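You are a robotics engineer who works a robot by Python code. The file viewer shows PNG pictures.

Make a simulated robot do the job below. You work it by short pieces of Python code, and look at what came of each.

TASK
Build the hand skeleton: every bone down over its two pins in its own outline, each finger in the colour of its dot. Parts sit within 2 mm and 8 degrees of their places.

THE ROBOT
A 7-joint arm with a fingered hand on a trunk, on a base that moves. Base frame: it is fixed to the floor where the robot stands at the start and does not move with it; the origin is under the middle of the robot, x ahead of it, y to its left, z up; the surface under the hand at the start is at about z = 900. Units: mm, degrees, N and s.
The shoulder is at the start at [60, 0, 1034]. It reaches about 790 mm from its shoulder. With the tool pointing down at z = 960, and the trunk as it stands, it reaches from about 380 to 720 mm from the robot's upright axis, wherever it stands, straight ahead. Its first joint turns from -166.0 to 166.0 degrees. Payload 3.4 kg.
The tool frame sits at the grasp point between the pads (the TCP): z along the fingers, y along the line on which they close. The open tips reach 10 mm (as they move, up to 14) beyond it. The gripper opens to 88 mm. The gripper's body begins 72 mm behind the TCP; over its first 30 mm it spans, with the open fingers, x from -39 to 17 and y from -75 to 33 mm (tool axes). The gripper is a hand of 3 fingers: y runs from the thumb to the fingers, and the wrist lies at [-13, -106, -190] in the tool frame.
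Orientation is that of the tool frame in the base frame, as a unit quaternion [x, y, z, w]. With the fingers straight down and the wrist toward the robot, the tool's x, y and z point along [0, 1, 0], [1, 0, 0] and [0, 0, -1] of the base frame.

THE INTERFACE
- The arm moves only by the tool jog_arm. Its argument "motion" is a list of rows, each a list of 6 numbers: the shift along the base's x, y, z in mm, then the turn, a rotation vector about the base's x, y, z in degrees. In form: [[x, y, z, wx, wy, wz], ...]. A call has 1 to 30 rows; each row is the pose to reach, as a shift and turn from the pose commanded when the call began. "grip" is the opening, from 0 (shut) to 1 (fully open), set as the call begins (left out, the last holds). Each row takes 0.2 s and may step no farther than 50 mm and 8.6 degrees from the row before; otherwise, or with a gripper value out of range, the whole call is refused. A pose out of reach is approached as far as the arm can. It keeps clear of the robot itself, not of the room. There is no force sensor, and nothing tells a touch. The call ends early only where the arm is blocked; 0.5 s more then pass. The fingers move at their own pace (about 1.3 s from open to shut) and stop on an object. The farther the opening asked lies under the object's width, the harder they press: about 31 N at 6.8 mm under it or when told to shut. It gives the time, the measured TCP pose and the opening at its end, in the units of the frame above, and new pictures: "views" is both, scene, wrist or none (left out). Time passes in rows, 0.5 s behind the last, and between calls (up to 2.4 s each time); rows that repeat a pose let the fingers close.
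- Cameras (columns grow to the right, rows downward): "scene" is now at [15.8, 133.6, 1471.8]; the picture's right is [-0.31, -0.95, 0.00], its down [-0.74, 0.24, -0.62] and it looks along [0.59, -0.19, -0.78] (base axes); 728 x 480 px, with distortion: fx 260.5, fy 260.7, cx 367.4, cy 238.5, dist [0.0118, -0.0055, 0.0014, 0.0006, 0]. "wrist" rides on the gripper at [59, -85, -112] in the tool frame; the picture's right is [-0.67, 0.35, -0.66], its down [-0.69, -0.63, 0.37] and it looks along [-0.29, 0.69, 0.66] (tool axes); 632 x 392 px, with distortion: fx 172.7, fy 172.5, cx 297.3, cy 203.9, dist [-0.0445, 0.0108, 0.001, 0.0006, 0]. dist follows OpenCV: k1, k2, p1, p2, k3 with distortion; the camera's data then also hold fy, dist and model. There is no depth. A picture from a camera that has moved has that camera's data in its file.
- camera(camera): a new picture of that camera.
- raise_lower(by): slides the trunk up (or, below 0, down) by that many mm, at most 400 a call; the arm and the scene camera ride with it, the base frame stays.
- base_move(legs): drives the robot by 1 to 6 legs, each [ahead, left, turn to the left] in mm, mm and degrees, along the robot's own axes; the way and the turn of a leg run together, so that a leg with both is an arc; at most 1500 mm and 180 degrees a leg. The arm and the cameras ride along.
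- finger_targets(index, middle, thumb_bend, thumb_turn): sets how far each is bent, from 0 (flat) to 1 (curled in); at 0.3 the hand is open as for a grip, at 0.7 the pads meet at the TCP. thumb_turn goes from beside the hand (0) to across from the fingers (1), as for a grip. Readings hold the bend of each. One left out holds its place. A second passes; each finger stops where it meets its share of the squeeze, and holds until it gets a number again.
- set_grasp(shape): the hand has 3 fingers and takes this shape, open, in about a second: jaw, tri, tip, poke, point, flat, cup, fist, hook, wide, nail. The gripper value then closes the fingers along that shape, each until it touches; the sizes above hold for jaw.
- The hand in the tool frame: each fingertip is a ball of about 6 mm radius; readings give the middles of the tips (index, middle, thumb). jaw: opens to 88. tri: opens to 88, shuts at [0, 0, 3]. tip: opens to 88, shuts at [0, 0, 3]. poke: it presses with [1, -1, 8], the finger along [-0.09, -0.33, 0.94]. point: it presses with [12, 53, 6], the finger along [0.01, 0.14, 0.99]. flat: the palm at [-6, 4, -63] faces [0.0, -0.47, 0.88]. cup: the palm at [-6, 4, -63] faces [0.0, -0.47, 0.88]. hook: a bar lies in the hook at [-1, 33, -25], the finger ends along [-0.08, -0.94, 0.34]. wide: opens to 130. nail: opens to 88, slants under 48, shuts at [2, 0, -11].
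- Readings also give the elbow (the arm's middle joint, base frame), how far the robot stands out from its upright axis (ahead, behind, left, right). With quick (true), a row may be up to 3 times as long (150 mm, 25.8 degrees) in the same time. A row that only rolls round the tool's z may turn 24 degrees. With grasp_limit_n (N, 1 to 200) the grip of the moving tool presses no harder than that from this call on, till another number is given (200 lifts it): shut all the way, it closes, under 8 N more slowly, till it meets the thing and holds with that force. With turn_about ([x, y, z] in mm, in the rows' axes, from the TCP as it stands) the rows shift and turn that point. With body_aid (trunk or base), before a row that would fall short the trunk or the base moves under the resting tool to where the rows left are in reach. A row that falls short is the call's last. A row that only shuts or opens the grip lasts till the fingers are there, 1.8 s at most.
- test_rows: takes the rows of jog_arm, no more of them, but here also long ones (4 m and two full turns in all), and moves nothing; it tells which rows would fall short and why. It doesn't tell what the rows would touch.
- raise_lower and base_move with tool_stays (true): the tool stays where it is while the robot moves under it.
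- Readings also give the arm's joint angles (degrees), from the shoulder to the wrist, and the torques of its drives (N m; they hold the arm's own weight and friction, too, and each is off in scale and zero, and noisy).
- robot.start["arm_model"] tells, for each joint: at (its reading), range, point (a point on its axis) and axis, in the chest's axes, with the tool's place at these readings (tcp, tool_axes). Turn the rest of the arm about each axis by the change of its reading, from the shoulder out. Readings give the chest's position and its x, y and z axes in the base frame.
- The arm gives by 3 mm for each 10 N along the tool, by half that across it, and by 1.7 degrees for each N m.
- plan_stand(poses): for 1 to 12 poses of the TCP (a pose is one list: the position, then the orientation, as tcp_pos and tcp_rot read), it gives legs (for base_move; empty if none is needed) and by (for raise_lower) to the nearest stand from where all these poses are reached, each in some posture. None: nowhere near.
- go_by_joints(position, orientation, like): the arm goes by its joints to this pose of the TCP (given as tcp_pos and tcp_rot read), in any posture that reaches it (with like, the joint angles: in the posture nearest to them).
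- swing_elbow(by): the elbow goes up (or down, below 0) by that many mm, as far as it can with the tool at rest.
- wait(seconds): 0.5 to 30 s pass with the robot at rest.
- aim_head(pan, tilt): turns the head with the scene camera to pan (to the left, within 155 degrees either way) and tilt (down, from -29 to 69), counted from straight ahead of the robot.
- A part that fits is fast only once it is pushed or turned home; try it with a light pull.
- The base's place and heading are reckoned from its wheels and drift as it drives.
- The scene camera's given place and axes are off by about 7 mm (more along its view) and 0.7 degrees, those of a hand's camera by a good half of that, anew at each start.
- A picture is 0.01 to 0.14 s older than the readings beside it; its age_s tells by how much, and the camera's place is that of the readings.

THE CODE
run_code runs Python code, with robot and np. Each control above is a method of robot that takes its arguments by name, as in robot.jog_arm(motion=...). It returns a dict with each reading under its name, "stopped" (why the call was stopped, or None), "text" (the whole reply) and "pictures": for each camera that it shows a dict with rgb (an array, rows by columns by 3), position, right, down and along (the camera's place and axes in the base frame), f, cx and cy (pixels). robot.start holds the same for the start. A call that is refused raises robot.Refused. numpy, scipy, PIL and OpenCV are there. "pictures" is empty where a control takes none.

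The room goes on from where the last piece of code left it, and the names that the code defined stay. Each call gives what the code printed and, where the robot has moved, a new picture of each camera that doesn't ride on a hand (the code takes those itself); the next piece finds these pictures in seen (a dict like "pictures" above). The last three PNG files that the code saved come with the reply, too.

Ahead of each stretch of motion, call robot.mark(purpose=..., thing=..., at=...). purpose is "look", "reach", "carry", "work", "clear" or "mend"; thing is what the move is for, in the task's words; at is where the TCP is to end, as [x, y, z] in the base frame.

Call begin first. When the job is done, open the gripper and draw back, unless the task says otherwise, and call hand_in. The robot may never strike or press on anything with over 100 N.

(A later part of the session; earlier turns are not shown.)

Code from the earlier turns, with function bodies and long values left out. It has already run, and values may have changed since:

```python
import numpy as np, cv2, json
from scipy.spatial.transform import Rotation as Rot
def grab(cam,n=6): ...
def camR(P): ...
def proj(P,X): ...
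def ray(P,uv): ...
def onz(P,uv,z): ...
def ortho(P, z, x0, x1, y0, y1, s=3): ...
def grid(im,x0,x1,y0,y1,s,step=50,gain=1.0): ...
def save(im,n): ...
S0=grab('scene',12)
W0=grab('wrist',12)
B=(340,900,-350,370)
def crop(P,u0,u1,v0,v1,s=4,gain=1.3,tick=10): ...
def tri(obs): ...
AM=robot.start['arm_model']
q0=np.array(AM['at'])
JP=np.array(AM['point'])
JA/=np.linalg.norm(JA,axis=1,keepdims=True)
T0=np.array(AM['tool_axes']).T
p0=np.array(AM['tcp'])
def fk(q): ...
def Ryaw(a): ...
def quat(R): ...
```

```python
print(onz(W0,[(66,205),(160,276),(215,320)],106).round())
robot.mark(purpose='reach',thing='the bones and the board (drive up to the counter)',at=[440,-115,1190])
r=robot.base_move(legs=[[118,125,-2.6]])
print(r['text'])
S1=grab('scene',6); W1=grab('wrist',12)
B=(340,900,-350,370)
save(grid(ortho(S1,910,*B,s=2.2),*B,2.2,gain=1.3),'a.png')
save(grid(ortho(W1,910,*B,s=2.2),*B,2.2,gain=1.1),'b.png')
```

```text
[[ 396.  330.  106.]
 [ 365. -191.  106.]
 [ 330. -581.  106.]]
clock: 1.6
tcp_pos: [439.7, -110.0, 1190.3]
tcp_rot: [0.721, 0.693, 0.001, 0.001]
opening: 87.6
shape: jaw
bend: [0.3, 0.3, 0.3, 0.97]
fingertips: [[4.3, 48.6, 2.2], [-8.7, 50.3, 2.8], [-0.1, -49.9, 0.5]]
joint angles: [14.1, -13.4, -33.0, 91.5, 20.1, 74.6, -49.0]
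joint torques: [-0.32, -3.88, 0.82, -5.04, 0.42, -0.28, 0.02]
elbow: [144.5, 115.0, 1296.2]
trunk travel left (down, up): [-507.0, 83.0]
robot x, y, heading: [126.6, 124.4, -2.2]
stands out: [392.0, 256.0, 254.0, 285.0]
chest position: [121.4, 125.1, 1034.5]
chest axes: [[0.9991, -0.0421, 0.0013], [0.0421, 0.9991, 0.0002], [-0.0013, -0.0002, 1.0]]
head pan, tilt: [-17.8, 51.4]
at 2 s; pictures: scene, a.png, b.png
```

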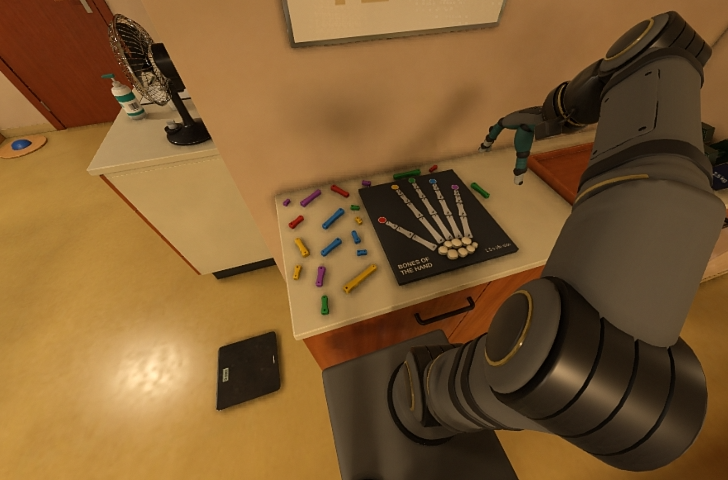

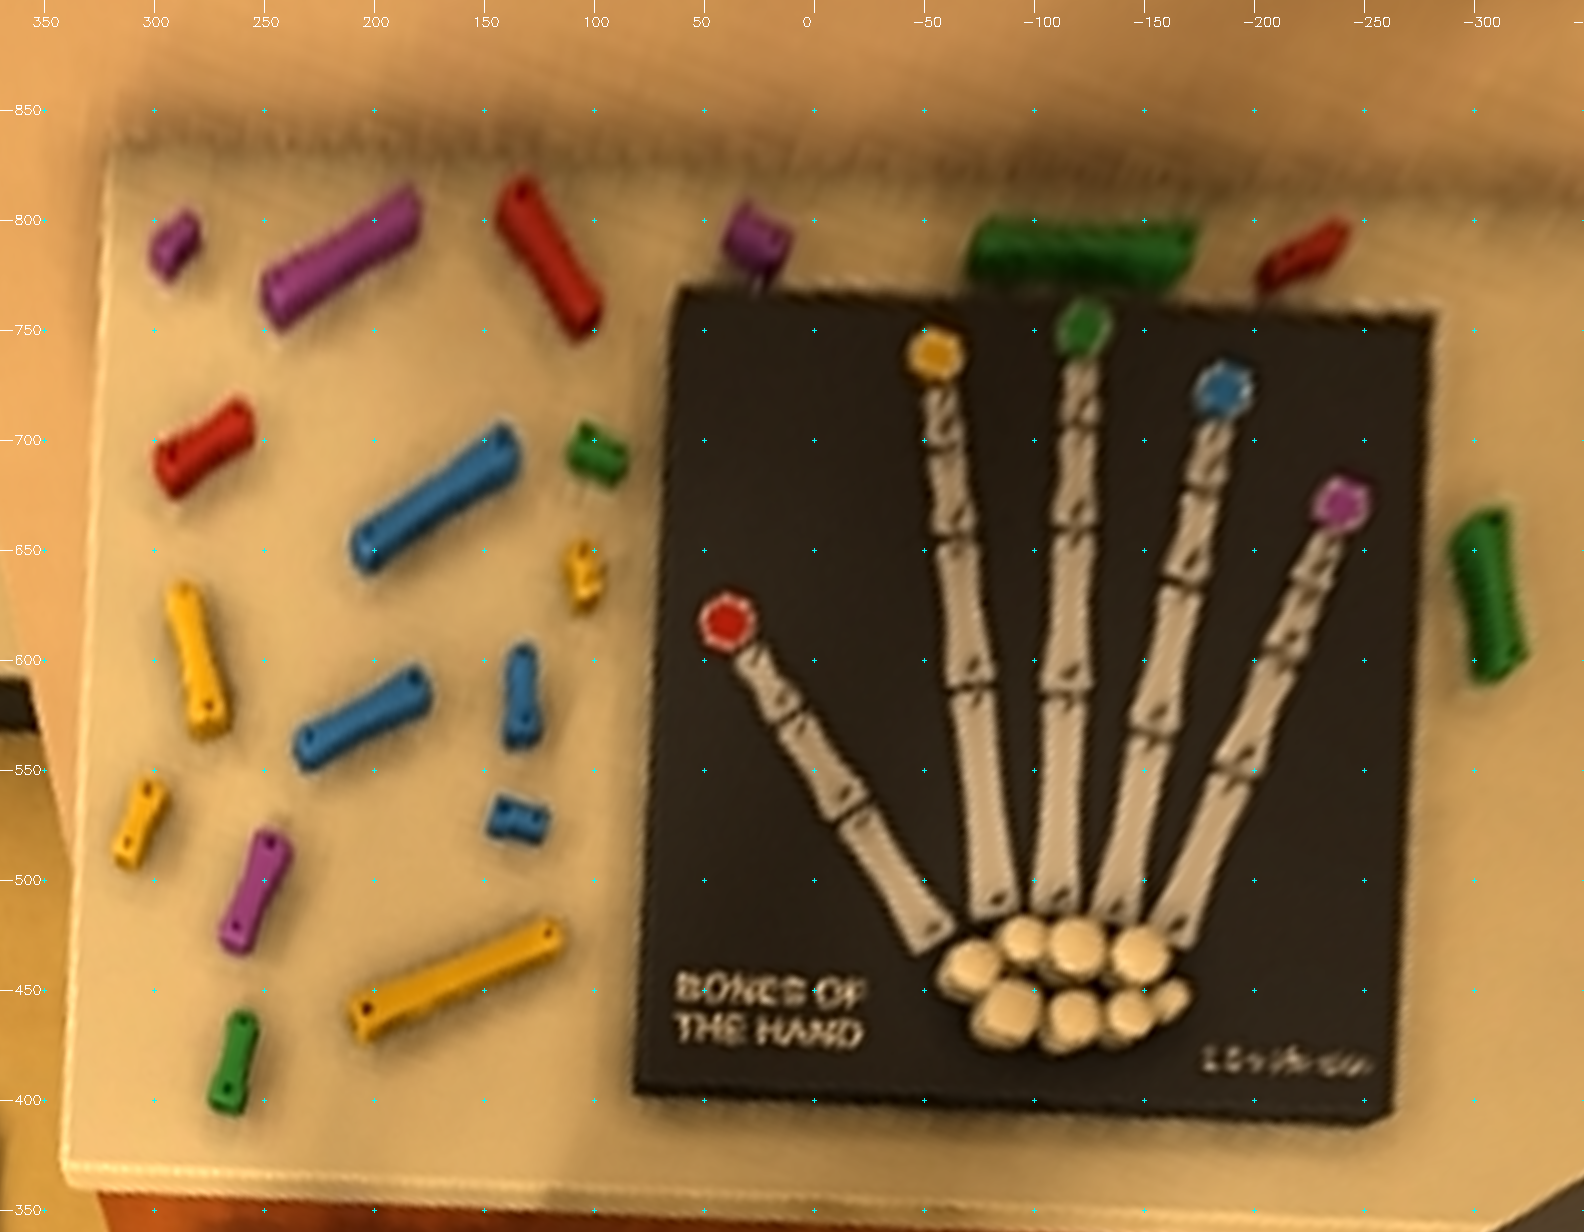

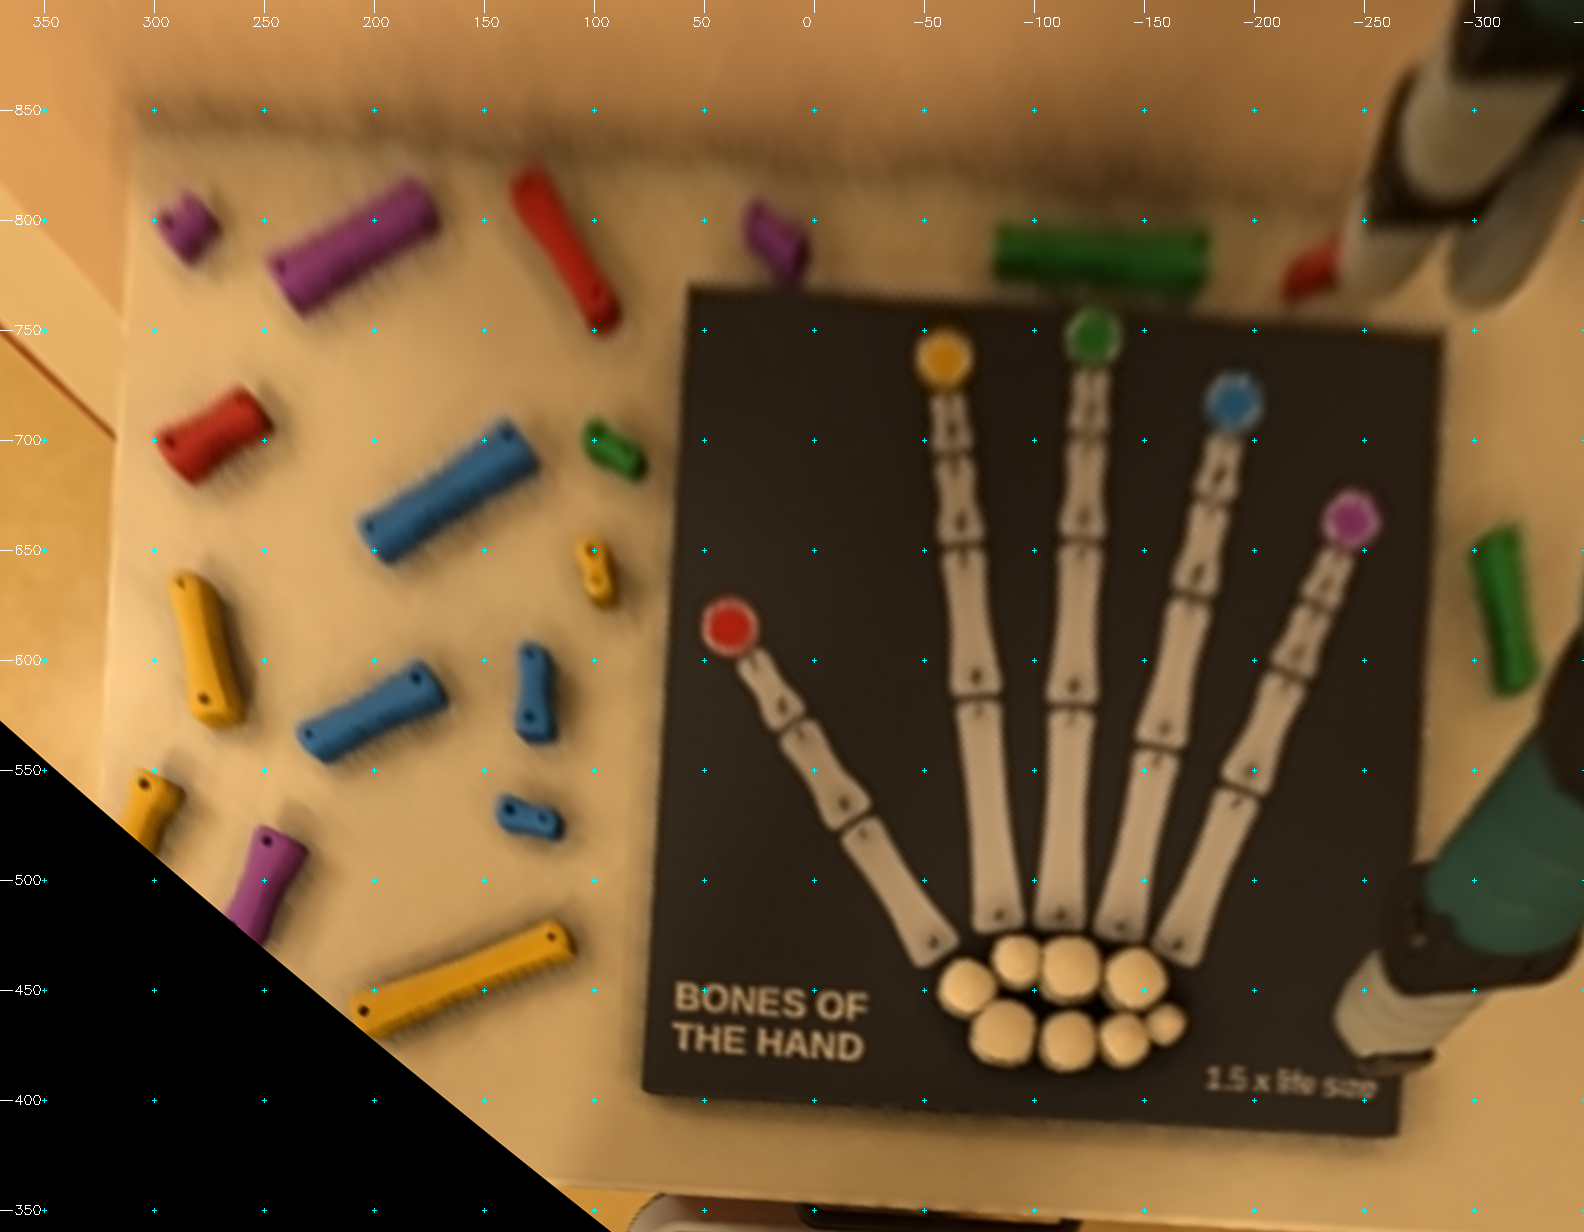

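```python
import pickle
def rpose(r): return np.array(r['tcp_pos'],float),Rot.from_quat(r['tcp_rot']).as_matrix()
LAST=r; CMD=[np.array(r['tcp_pos'],float),Ryaw(-2.4)]
LOG=[]
def mkrows(way,vmax=45,wmax=8.2,ease=True):
    # way: list of (pos,R); smooth path through them, starting at CMD
    P=[CMD[0]]+[np.array(p,float) for p,R in way]; Rs=[CMD[1]]+[R for p,R in way]
    dense=[(P[0],Rs[0])]
    for i in range(len(way)):
        rv=Rot.from_matrix(Rs[i+1]@Rs[i].T).as_rotvec()
        for t in np.linspace(0,1,61)[1:]:
            dense.append((P[i]+(P[i+1]-P[i])*t,Rot.from_rotvec(rv*t).as_matrix()@Rs[i]))
    c=[0]
    for a,b in zip(dense[:-1],dense[1:]):
        c.append(c[-1]+max(np.linalg.norm(b[0]-a[0])/vmax,np.degrees(Rot.from_matrix(b[1]@a[1].T).magnitude())/wmax,1e-9))
    c=np.array(c); L=c[-1]
    if ease and L>1.5:
        n=int(np.ceil(L+1)); w=np.ones(n); w[0]=w[-1]=0.5
    else:
        n=max(1,int(np.ceil(L-1e-6))); w=np.ones(n)
    out=[]
    for s in np.cumsum(w)/w.sum()*L:
        k=min(max(np.searchsorted(c,s),1),len(c)-1); t=np.clip((s-c[k-1])/(c[k]-c[k-1]),0,1)
        a,b=dense[k-1],dense[k]
        out.append((a[0]+(b[0]-a[0])*t,Rot.from_rotvec(Rot.from_matrix(b[1]@a[1].T).as_rotvec()*t).as_matrix()@a[1]))
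    out[-1]=(P[-1],Rs[-1])
    return out
def torows(poses):
    return [[float(v) for v in np.r_[p-CMD[0],np.degrees(Rot.from_matrix(R@CMD[1].T).as_rotvec())]] for p,R in poses]
def run(poses,**kw):
    global LAST
    while poses:
        part,poses=poses[:30],poses[30:]
        r=robot.jog_arm(motion=torows(part),**kw); LAST=r
        CMD[0],CMD[1]=np.array(part[-1][0],float),part[-1][1]
        p,R=rpose(r); e=np.degrees(Rot.from_matrix(R@CMD[1].T).as_rotvec())
        LOG.append((CMD[0].copy(),CMD[1].copy(),{k:v for k,v in r.items() if k!='pictures'}))
        print('t',r['clock'],'cmd',CMD[0].round(1),'err',(p-CMD[0]).round(1),e.round(2),'open',r['opening'],'stopped',r['stopped'])
        if r['stopped']: print(r['text']); raise RuntimeError('stopped')
    return r
def go(way,vmax=45,**kw): return run(mkrows(way,vmax),**kw)
def test(way):
    t=robot.test_rows(motion=torows([(np.array(p,float),R) for p,R in way])); return t['text']
SH={}
def shot(name,n=10):
    P=grab('wrist',n); P['read']={k:v for k,v in LAST.items() if k not in('pictures','text')}; P['cmd']=(CMD[0].copy(),CMD[1].copy()); SH[name]=P; return P
print(test([((570,-190,978),Ryaw(-2.4)),((700,-110,975),Ryaw(10)),((672,172,960),Ryaw(37))]))
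robot.mark(purpose='look',thing='the pins on the board, on the way to the first bone',at=[570,-190,978])
r=go([((570,-190,978),Ryaw(-2.4))],grip=0.32)
print(r['text'])
P=shot('s1')
save(crop(P,0,632,0,392,2,1.2,20),'a.png')
B=(400,820,-300,120)
save(grid(ortho(P,910,*B,s=3.2),*B,3.2,gain=1.2),'b.png')
```

```text
every row is in reach
fingertips at the last pose, as now bent (base frame): [[710.0, 205.0, 958.0], [719.0, 195.0, 957.0], [634.0, 142.0, 959.0]]
t 4.1 cmd [ 570. -190.  978.] err [1.  0.8 1.6] [ 0.08 -0.08  0.13] open 30.1 stopped None
clock: 4.1
tcp_pos: [571.0, -189.2, 979.6]
tcp_rot: [0.721, 0.693, 0.001, 0.0]
opening: 30.1
shape: jaw
bend: [0.57, 0.57, 0.55, 1.0]
fingertips: [[5.1, 20.0, 2.9], [-8.0, 19.8, 3.0], [0.0, -20.8, 1.6]]
joint angles: [20.4, 25.1, -32.6, 91.5, 53.6, 52.0, -76.5]
joint torques: [-0.06, -9.27, -1.63, -5.6, 0.36, 0.0, 0.07]
elbow: [301.1, 56.2, 1260.0]
joints allow a turn about the tool's z of: [160.0, -70.0]
trunk travel left (down, up): [-507.0, 83.0]
robot x, y, heading: [126.4, 124.3, -2.2]
stands out: [513.0, 256.0, 254.0, 356.0]
chest position: [121.1, 125.2, 1033.6]
chest axes: [[0.9991, -0.0419, 0.0003], [0.0419, 0.9991, -0.0001], [-0.0003, 0.0001, 1.0]]
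head pan, tilt: [-17.8, 51.4]
at 4 s; pictures: scene, a.png, b.png
```

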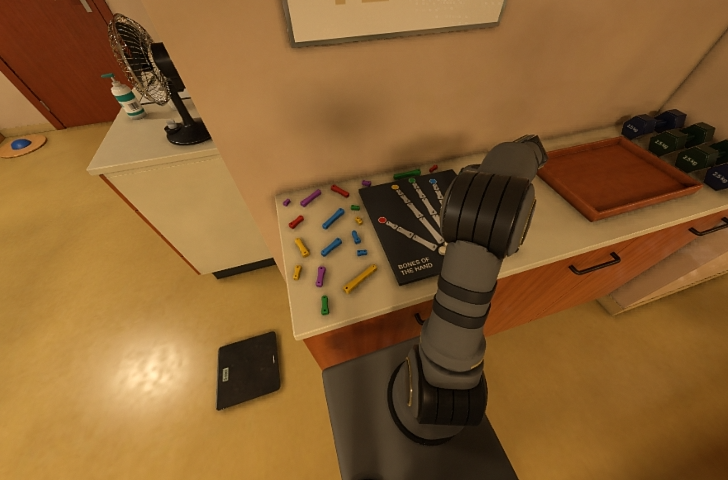

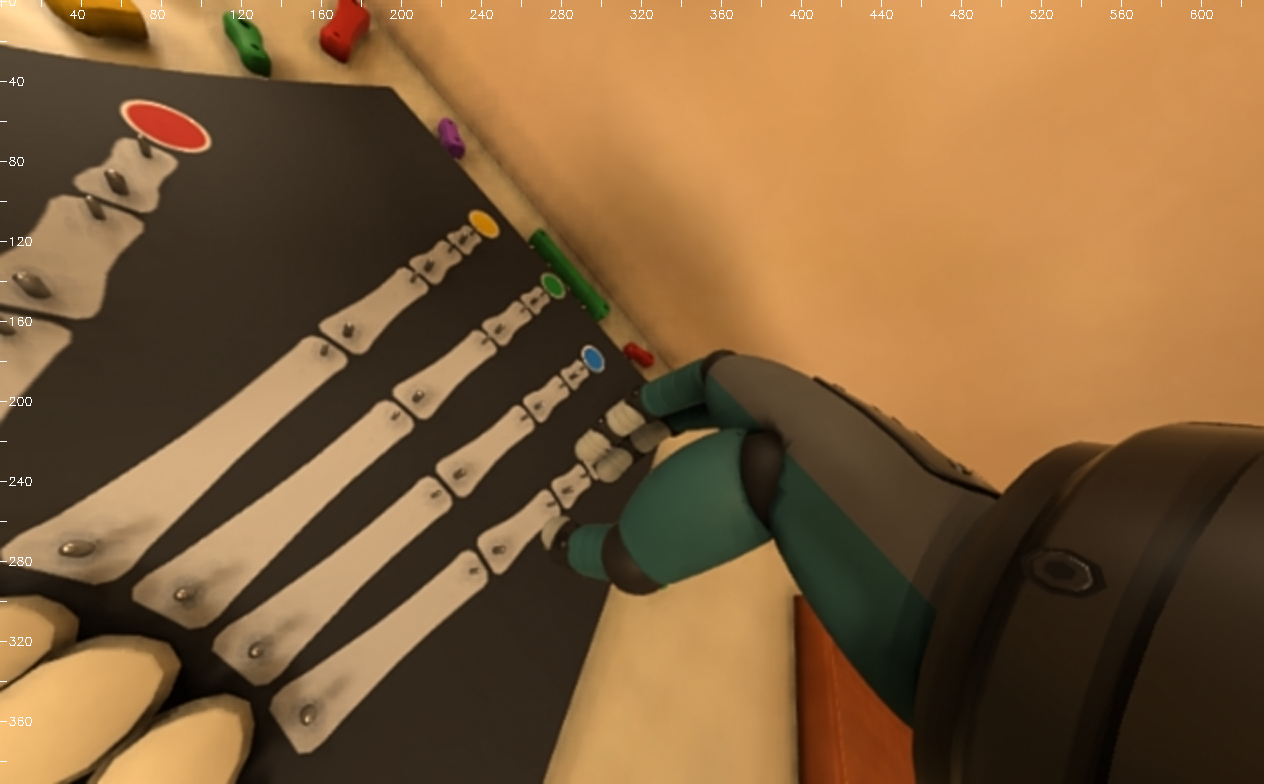

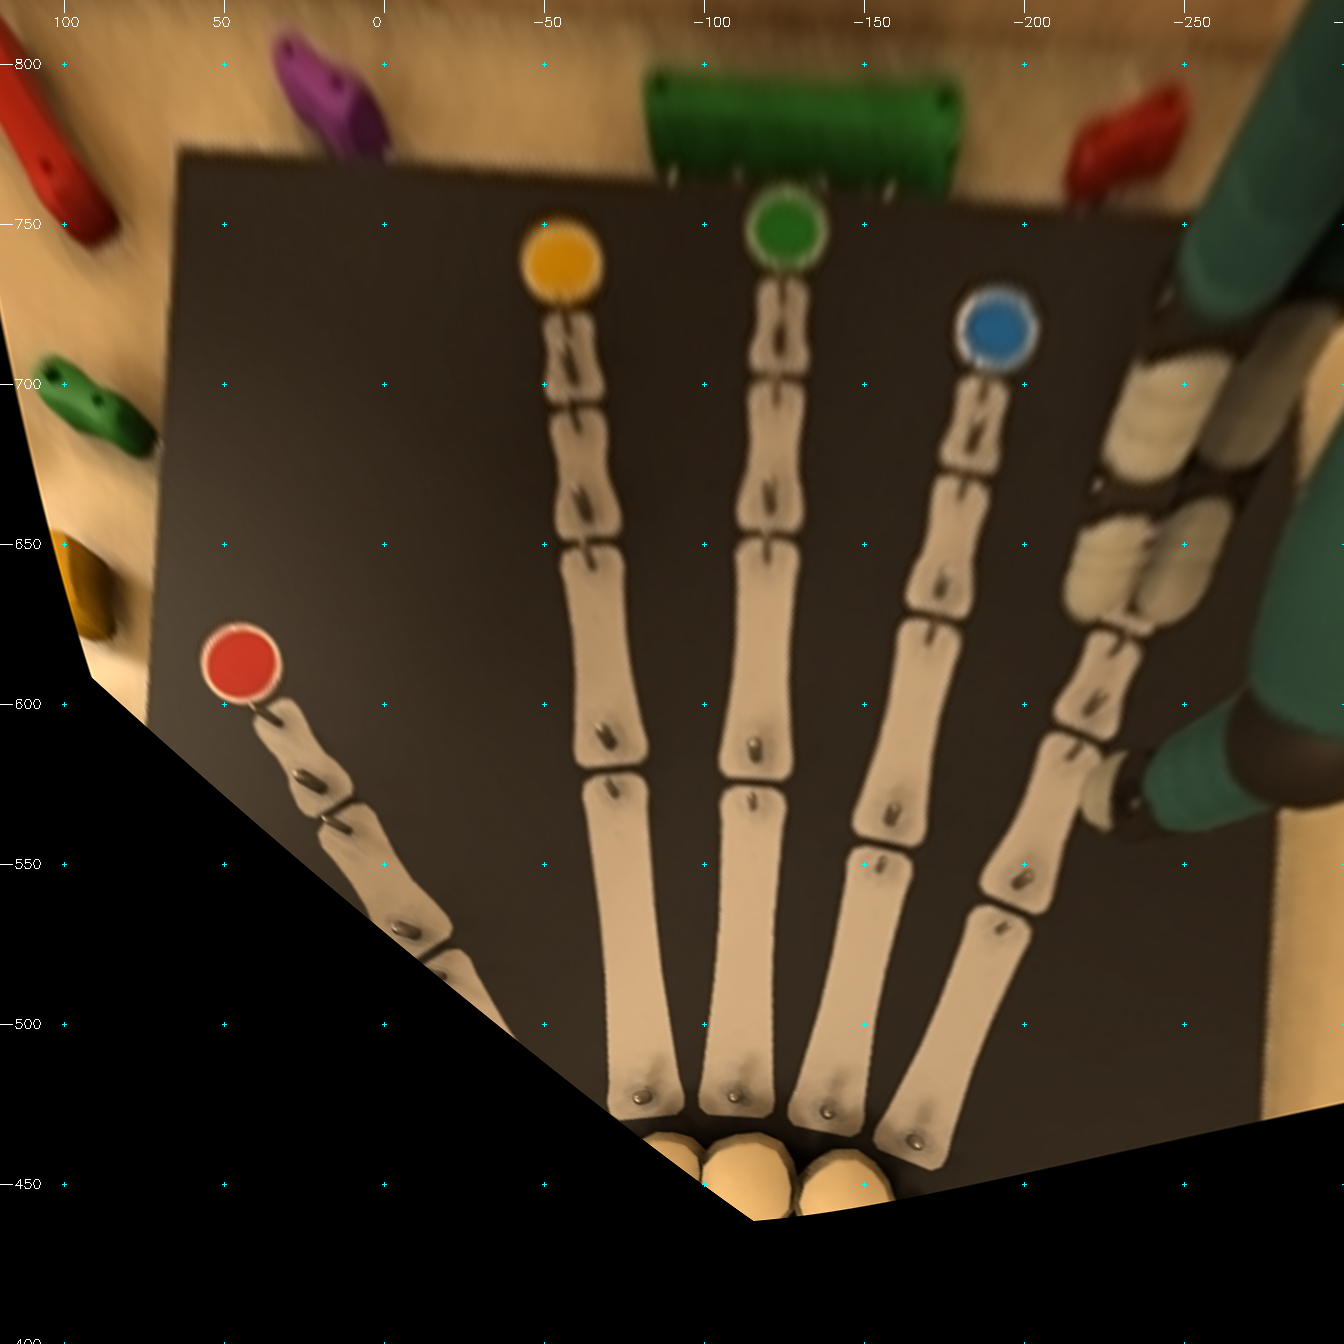

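```python
robot.mark(purpose='look',thing='the fingertip pins and the bones by the wall',at=[715,-150,968])
r=go([((715,-150,968),Ryaw(14))])
print(r['text'])
P=shot('s2')
save(crop(P,0,632,0,392,2,1.2,20),'a.png')
B=(530,850,-300,120)
save(grid(ortho(P,910,*B,s=3.6),*B,3.6,gain=1.2),'b.png')
```

```text
t 5.6 cmd [ 715. -150.  968.] err [2.  0.3 1.2] [-0.18  0.14 -0.19] open 30.1 stopped None
clock: 5.6
tcp_pos: [717.0, -149.7, 969.2]
tcp_rot: [0.617, 0.787, -0.002, 0.0]
opening: 30.1
shape: jaw
bend: [0.57, 0.57, 0.55, 1.0]
fingertips: [[5.1, 20.0, 2.9], [-8.0, 19.8, 3.0], [0.0, -20.8, 1.6]]
joint angles: [22.2, 52.3, -24.5, 48.5, 53.0, 64.3, -66.8]
joint torques: [-0.44, -13.82, -1.22, -5.11, 0.48, -0.18, -0.02]
elbow: [380.6, 17.3, 1169.2]
joints allow a turn about the tool's z of: [110.0, -10.0]
trunk travel left (down, up): [-507.0, 83.0]
robot x, y, heading: [126.4, 124.3, -2.2]
stands out: [659.0, 256.0, 254.0, 346.0]
chest position: [121.3, 125.2, 1033.6]
chest axes: [[0.9991, -0.042, 0.0], [0.042, 0.9991, -0.0001], [0.0, 0.0001, 1.0]]
head pan, tilt: [-17.8, 51.4]
at 6 s; pictures: scene, a.png, b.png
```

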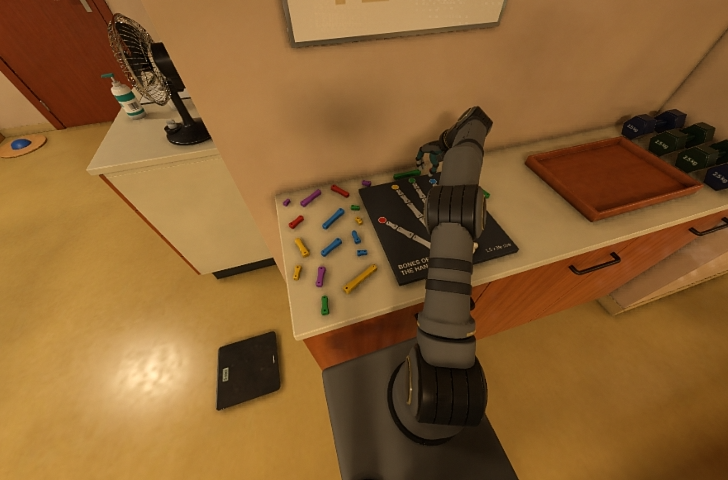

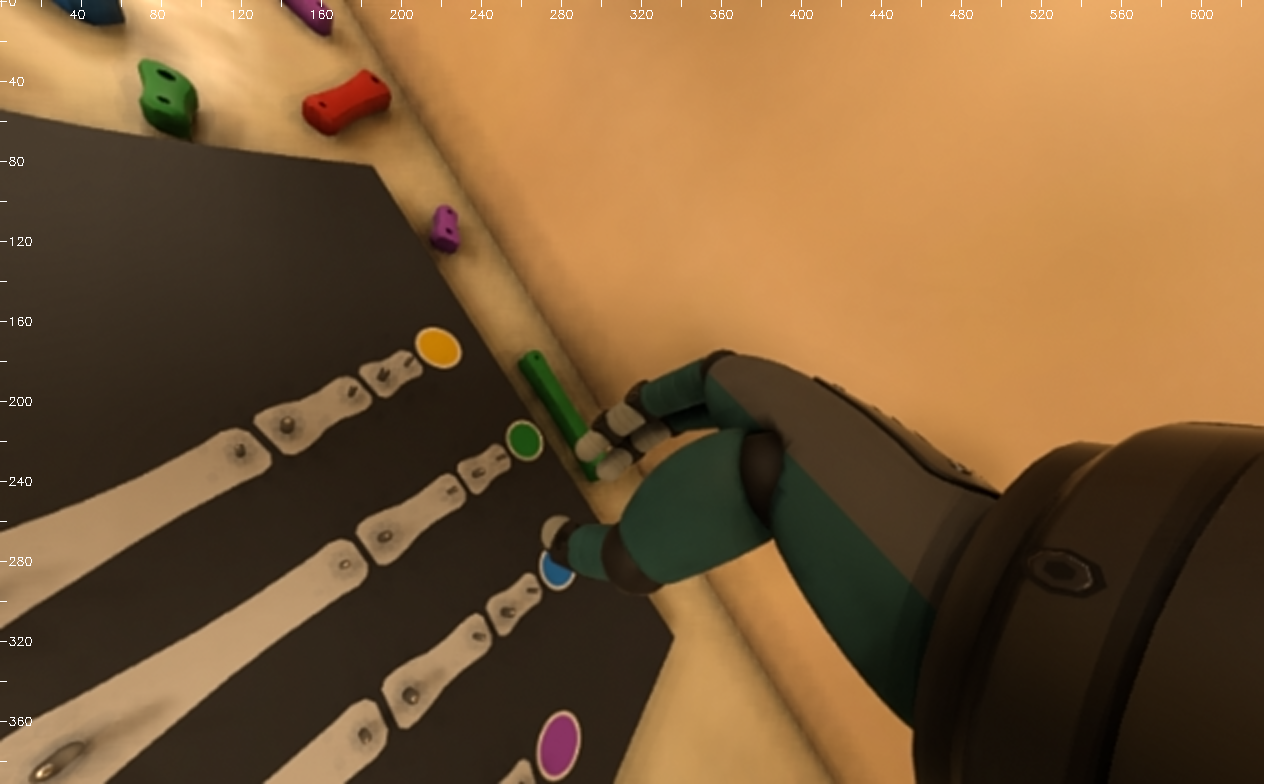

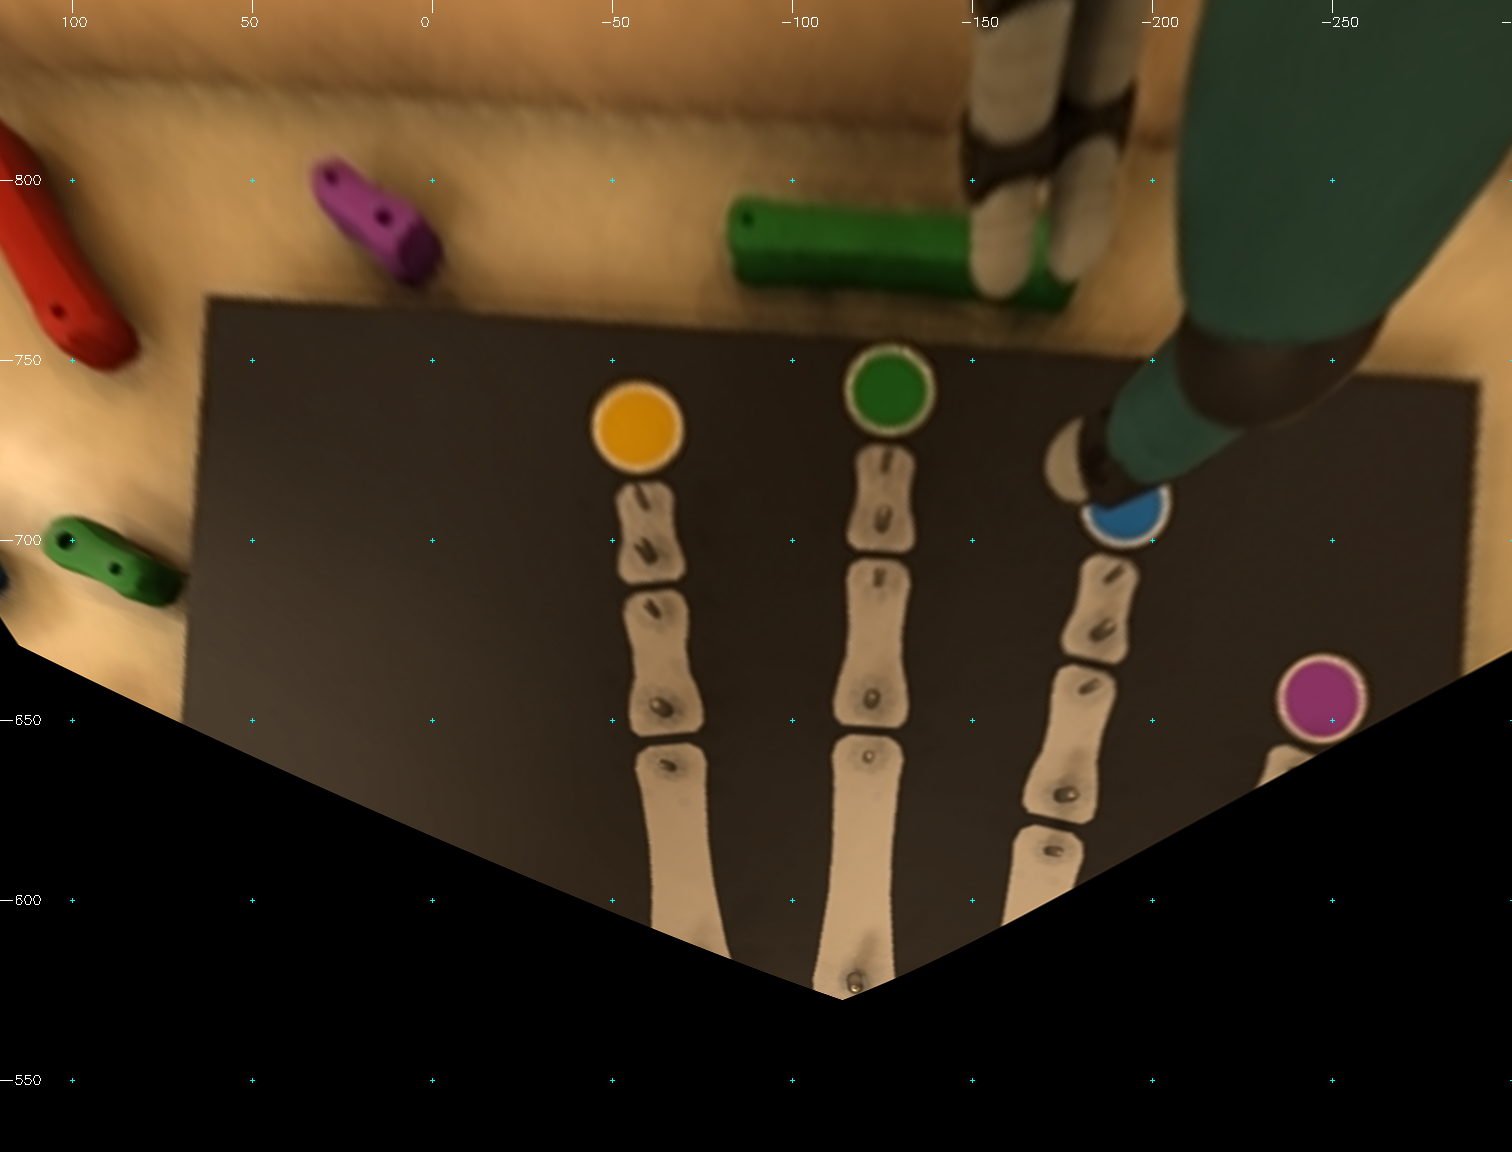

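```python
robot.mark(purpose='reach',thing='blue metacarpal bone',at=[672,172,965])
r=go([((672,172,965),Ryaw(37))])
print(r['text'])
P=shot('s3')
save(crop(P,0,632,0,392,2,1.2,20),'a.png')
B=(500,850,0,350)
save(grid(ortho(P,915,*B,s=3.6),*B,3.6,gain=1.2),'b.png')
```

```text
t 8.3 cmd [672. 172. 965.] err [ 2.   0.3 -0.6] [-0.2  -0.15 -0.13] open 30.1 stopped None
clock: 8.3
tcp_pos: [674.0, 172.3, 964.4]
tcp_rot: [0.447, 0.894, -0.001, 0.002]
opening: 30.1
shape: jaw
bend: [0.57, 0.57, 0.55, 1.0]
fingertips: [[5.1, 20.0, 2.9], [-8.0, 19.8, 3.0], [0.0, -20.8, 1.6]]
joint angles: [-11.4, 21.5, -15.0, 96.3, 45.1, 41.8, -69.4]
joint torques: [0.29, -9.36, -0.67, -5.74, 0.43, -0.04, -0.02]
elbow: [308.1, 132.3, 1264.8]
joints allow a turn about the tool's z of: [160.0, -80.0]
trunk travel left (down, up): [-507.0, 83.0]
robot x, y, heading: [126.4, 124.3, -2.2]
stands out: [601.0, 256.0, 254.0, 258.0]
chest position: [121.2, 125.7, 1034.1]
chest axes: [[0.9991, -0.0419, 0.0002], [0.0419, 0.9991, -0.0006], [-0.0001, 0.0006, 1.0]]
head pan, tilt: [-17.8, 51.4]
at 8 s; pictures: scene, a.png, b.png
```

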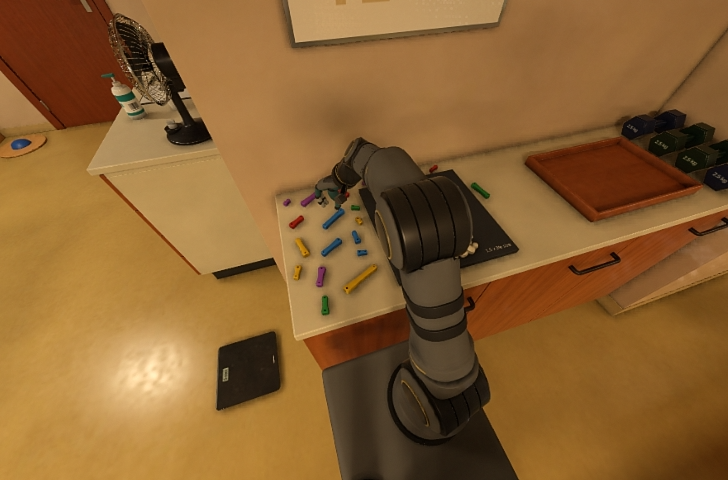

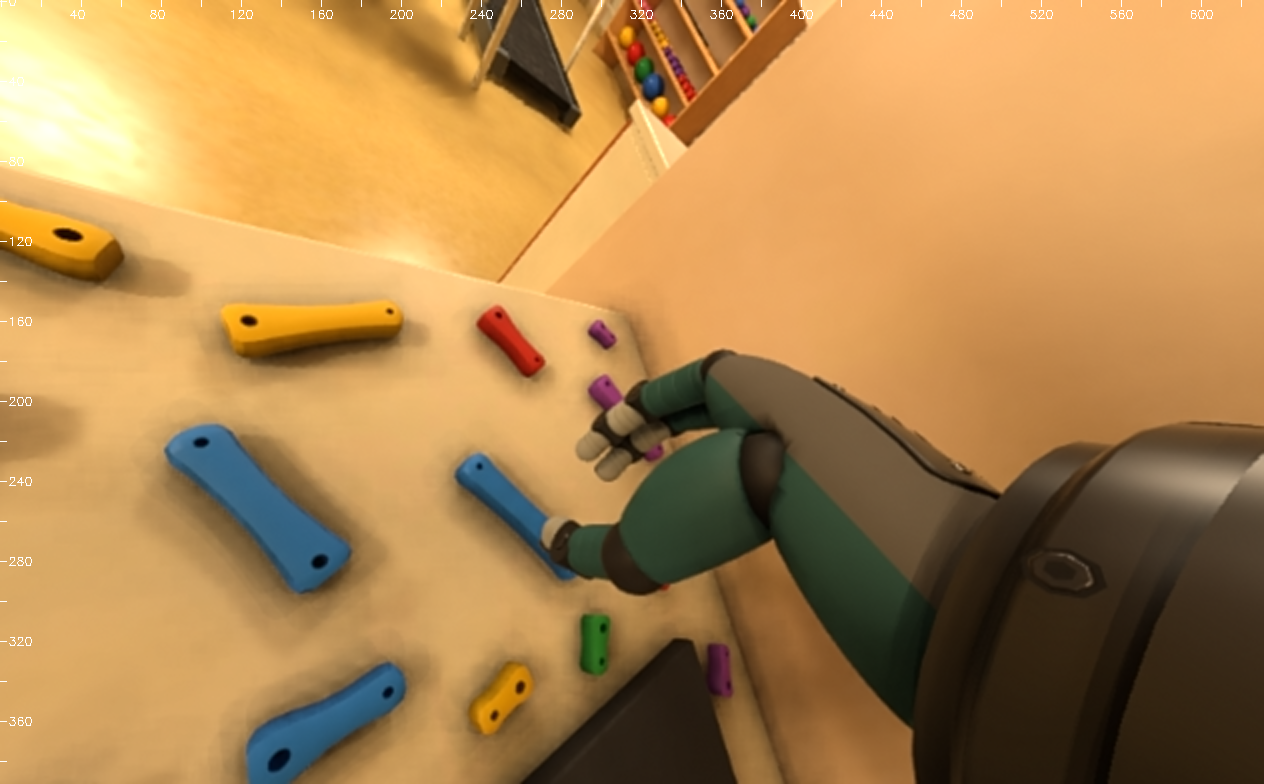

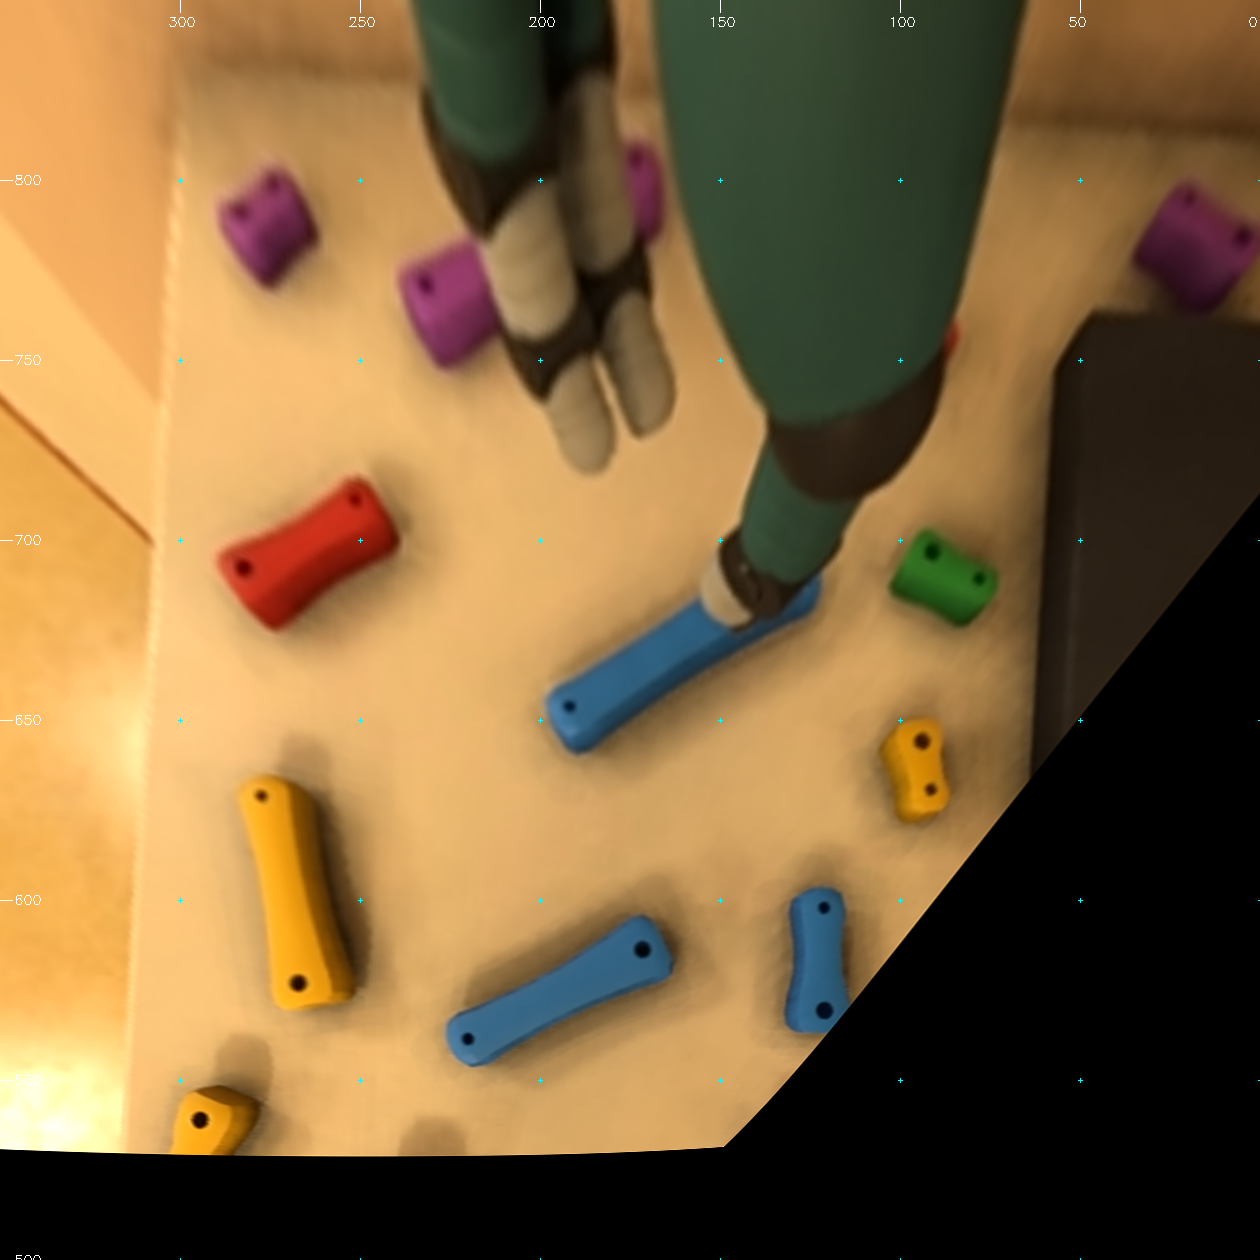

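```python
from scipy import ndimage as ndi
from scipy.optimize import least_squares
SH['w0']=W0; W0['read']={k:v for k,v in robot.start.items() if k not in('pictures','text','arm_model')}
SH['w1']=W1; W1['read']={'tcp_pos':[439.7,-110.0,1190.3],'tcp_rot':[0.721,0.693,0.001,0.001],'fingertips':[[4.3,48.6,2.2],[-8.7,50.3,2.8],[-0.1,-49.9,0.5]]}
for k,P in SH.items():
    p,R=rpose(P['read']); print(k,(R.T@(P['position']-p)).round(2),(camR(P)@R).round(3).tolist())
def patch(P,c,z,half=8,s=6):
    return ortho(P,z,c[0]-half,c[0]+half,c[1]-half,c[1]+half,s)
def findhole(P,c,z,search=4.0,rad=2.2,s=6,half=10):
    # dark blob near c on plane z -> (xy, contrast)
    im=patch(P,c,z,half,s).max(2); im=np.maximum(im,1)
    bg=ndi.grey_closing(ndi.gaussian_filter(im,0.25*s),footprint=cv2.getStructuringElement(cv2.MORPH_ELLIPSE,(int(8*s)|1,int(8*s)|1)))
    d=np.clip(1-im/np.maximum(bg,1),0,1)
    n=im.shape[0]; ax=half-(np.arange(n)+.5)/s; Y,X=np.meshgrid(ax,ax)
    sc=ndi.gaussian_filter(d,0.8*s)*(np.hypot(X,Y)<search)
    i=np.unravel_index(sc.argmax(),sc.shape); x,y=X[i],Y[i]; pk=ndi.gaussian_filter(d,0.4*s)[i]
    for it in range(4):
        w=np.clip(d-0.4*pk,0,0.35*pk)*(np.hypot(X-x,Y-y)<rad+1.8)
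        if w.sum()<=0: return None,0
        x,y=(w*X).sum()/w.sum(),(w*Y).sum()/w.sum()
    return np.array([c[0]+x,c[1]+y]),pk
# rough holes (base, head) from s3 / s2 / w1 top views
H0={'Y1':((441,205),(474,119)),'Y2':((577,267),(629,277)),'Y3':((539,294),(515,303)),'Y4':((644,94),(631,91.5)),
'B1':((699,136),(654,192)),'B2':((586,172),(561,220)),'B3':((569,121),(598,121)),'B4':((531,135),(527,120)),
'G1':((785,-172),(790,-90)),'G2':((598,-318),(658,-312)),'G3':((406,264),(436,256)),'G4':((697,91),(689,78)),
'R1':((808,124),(760,96)),'R2':((692,282),(711,251)),'R3':((778,-218),(787,-238)),
'P1':((771,232),(806,173)),'P2':((516,245),(479,260)),'P3':((784,6),(795,20)),'P4':((791,283),(799,274))}
def mosaic(names,keys,z,H,half=12,s=4,Pf=lambda P:P):
    rows=[]
    for nm in names:
        P=Pf(SH[nm]); row=[]
        for k,j in keys:
            c=H[k][j]; im=np.clip(patch(P,c,z,half,s)*1.3,0,255).astype(np.uint8).copy()
            cv2.putText(im,k+'bh'[j],(2,10),0,0.35,(255,255,255),1); row.append(im)
        rows.append(np.hstack(row))
    return np.vstack(rows)
B=(380,850,-340,330)
save(grid(ortho(SH['w1'],918,*B,s=2.3),*B,2.3,gain=1.2),'a.png')
```

```text
s1 [  57.98  -86.5  -111.84] [[-0.669, 0.348, -0.657], [-0.685, -0.631, 0.363], [-0.288, 0.693, 0.661]]
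s2 [  59.29  -86.01 -110.28] [[-0.67, 0.35, -0.655], [-0.685, -0.63, 0.365], [-0.285, 0.693, 0.662]]
s3 [  57.84  -84.62 -111.76] [[-0.669, 0.349, -0.656], [-0.686, -0.63, 0.364], [-0.286, 0.693, 0.661]]
w0 [  57.6  -85.6 -111.3] [[-0.67, 0.348, -0.656], [-0.685, -0.63, 0.366], [-0.286, 0.695, 0.66]]
w1 [  57.82  -83.84 -111.63] [[-0.67, 0.348, -0.656], [-0.685, -0.631, 0.364], [-0.288, 0.693, 0.661]]
at 8 s; pictures: a.png
```

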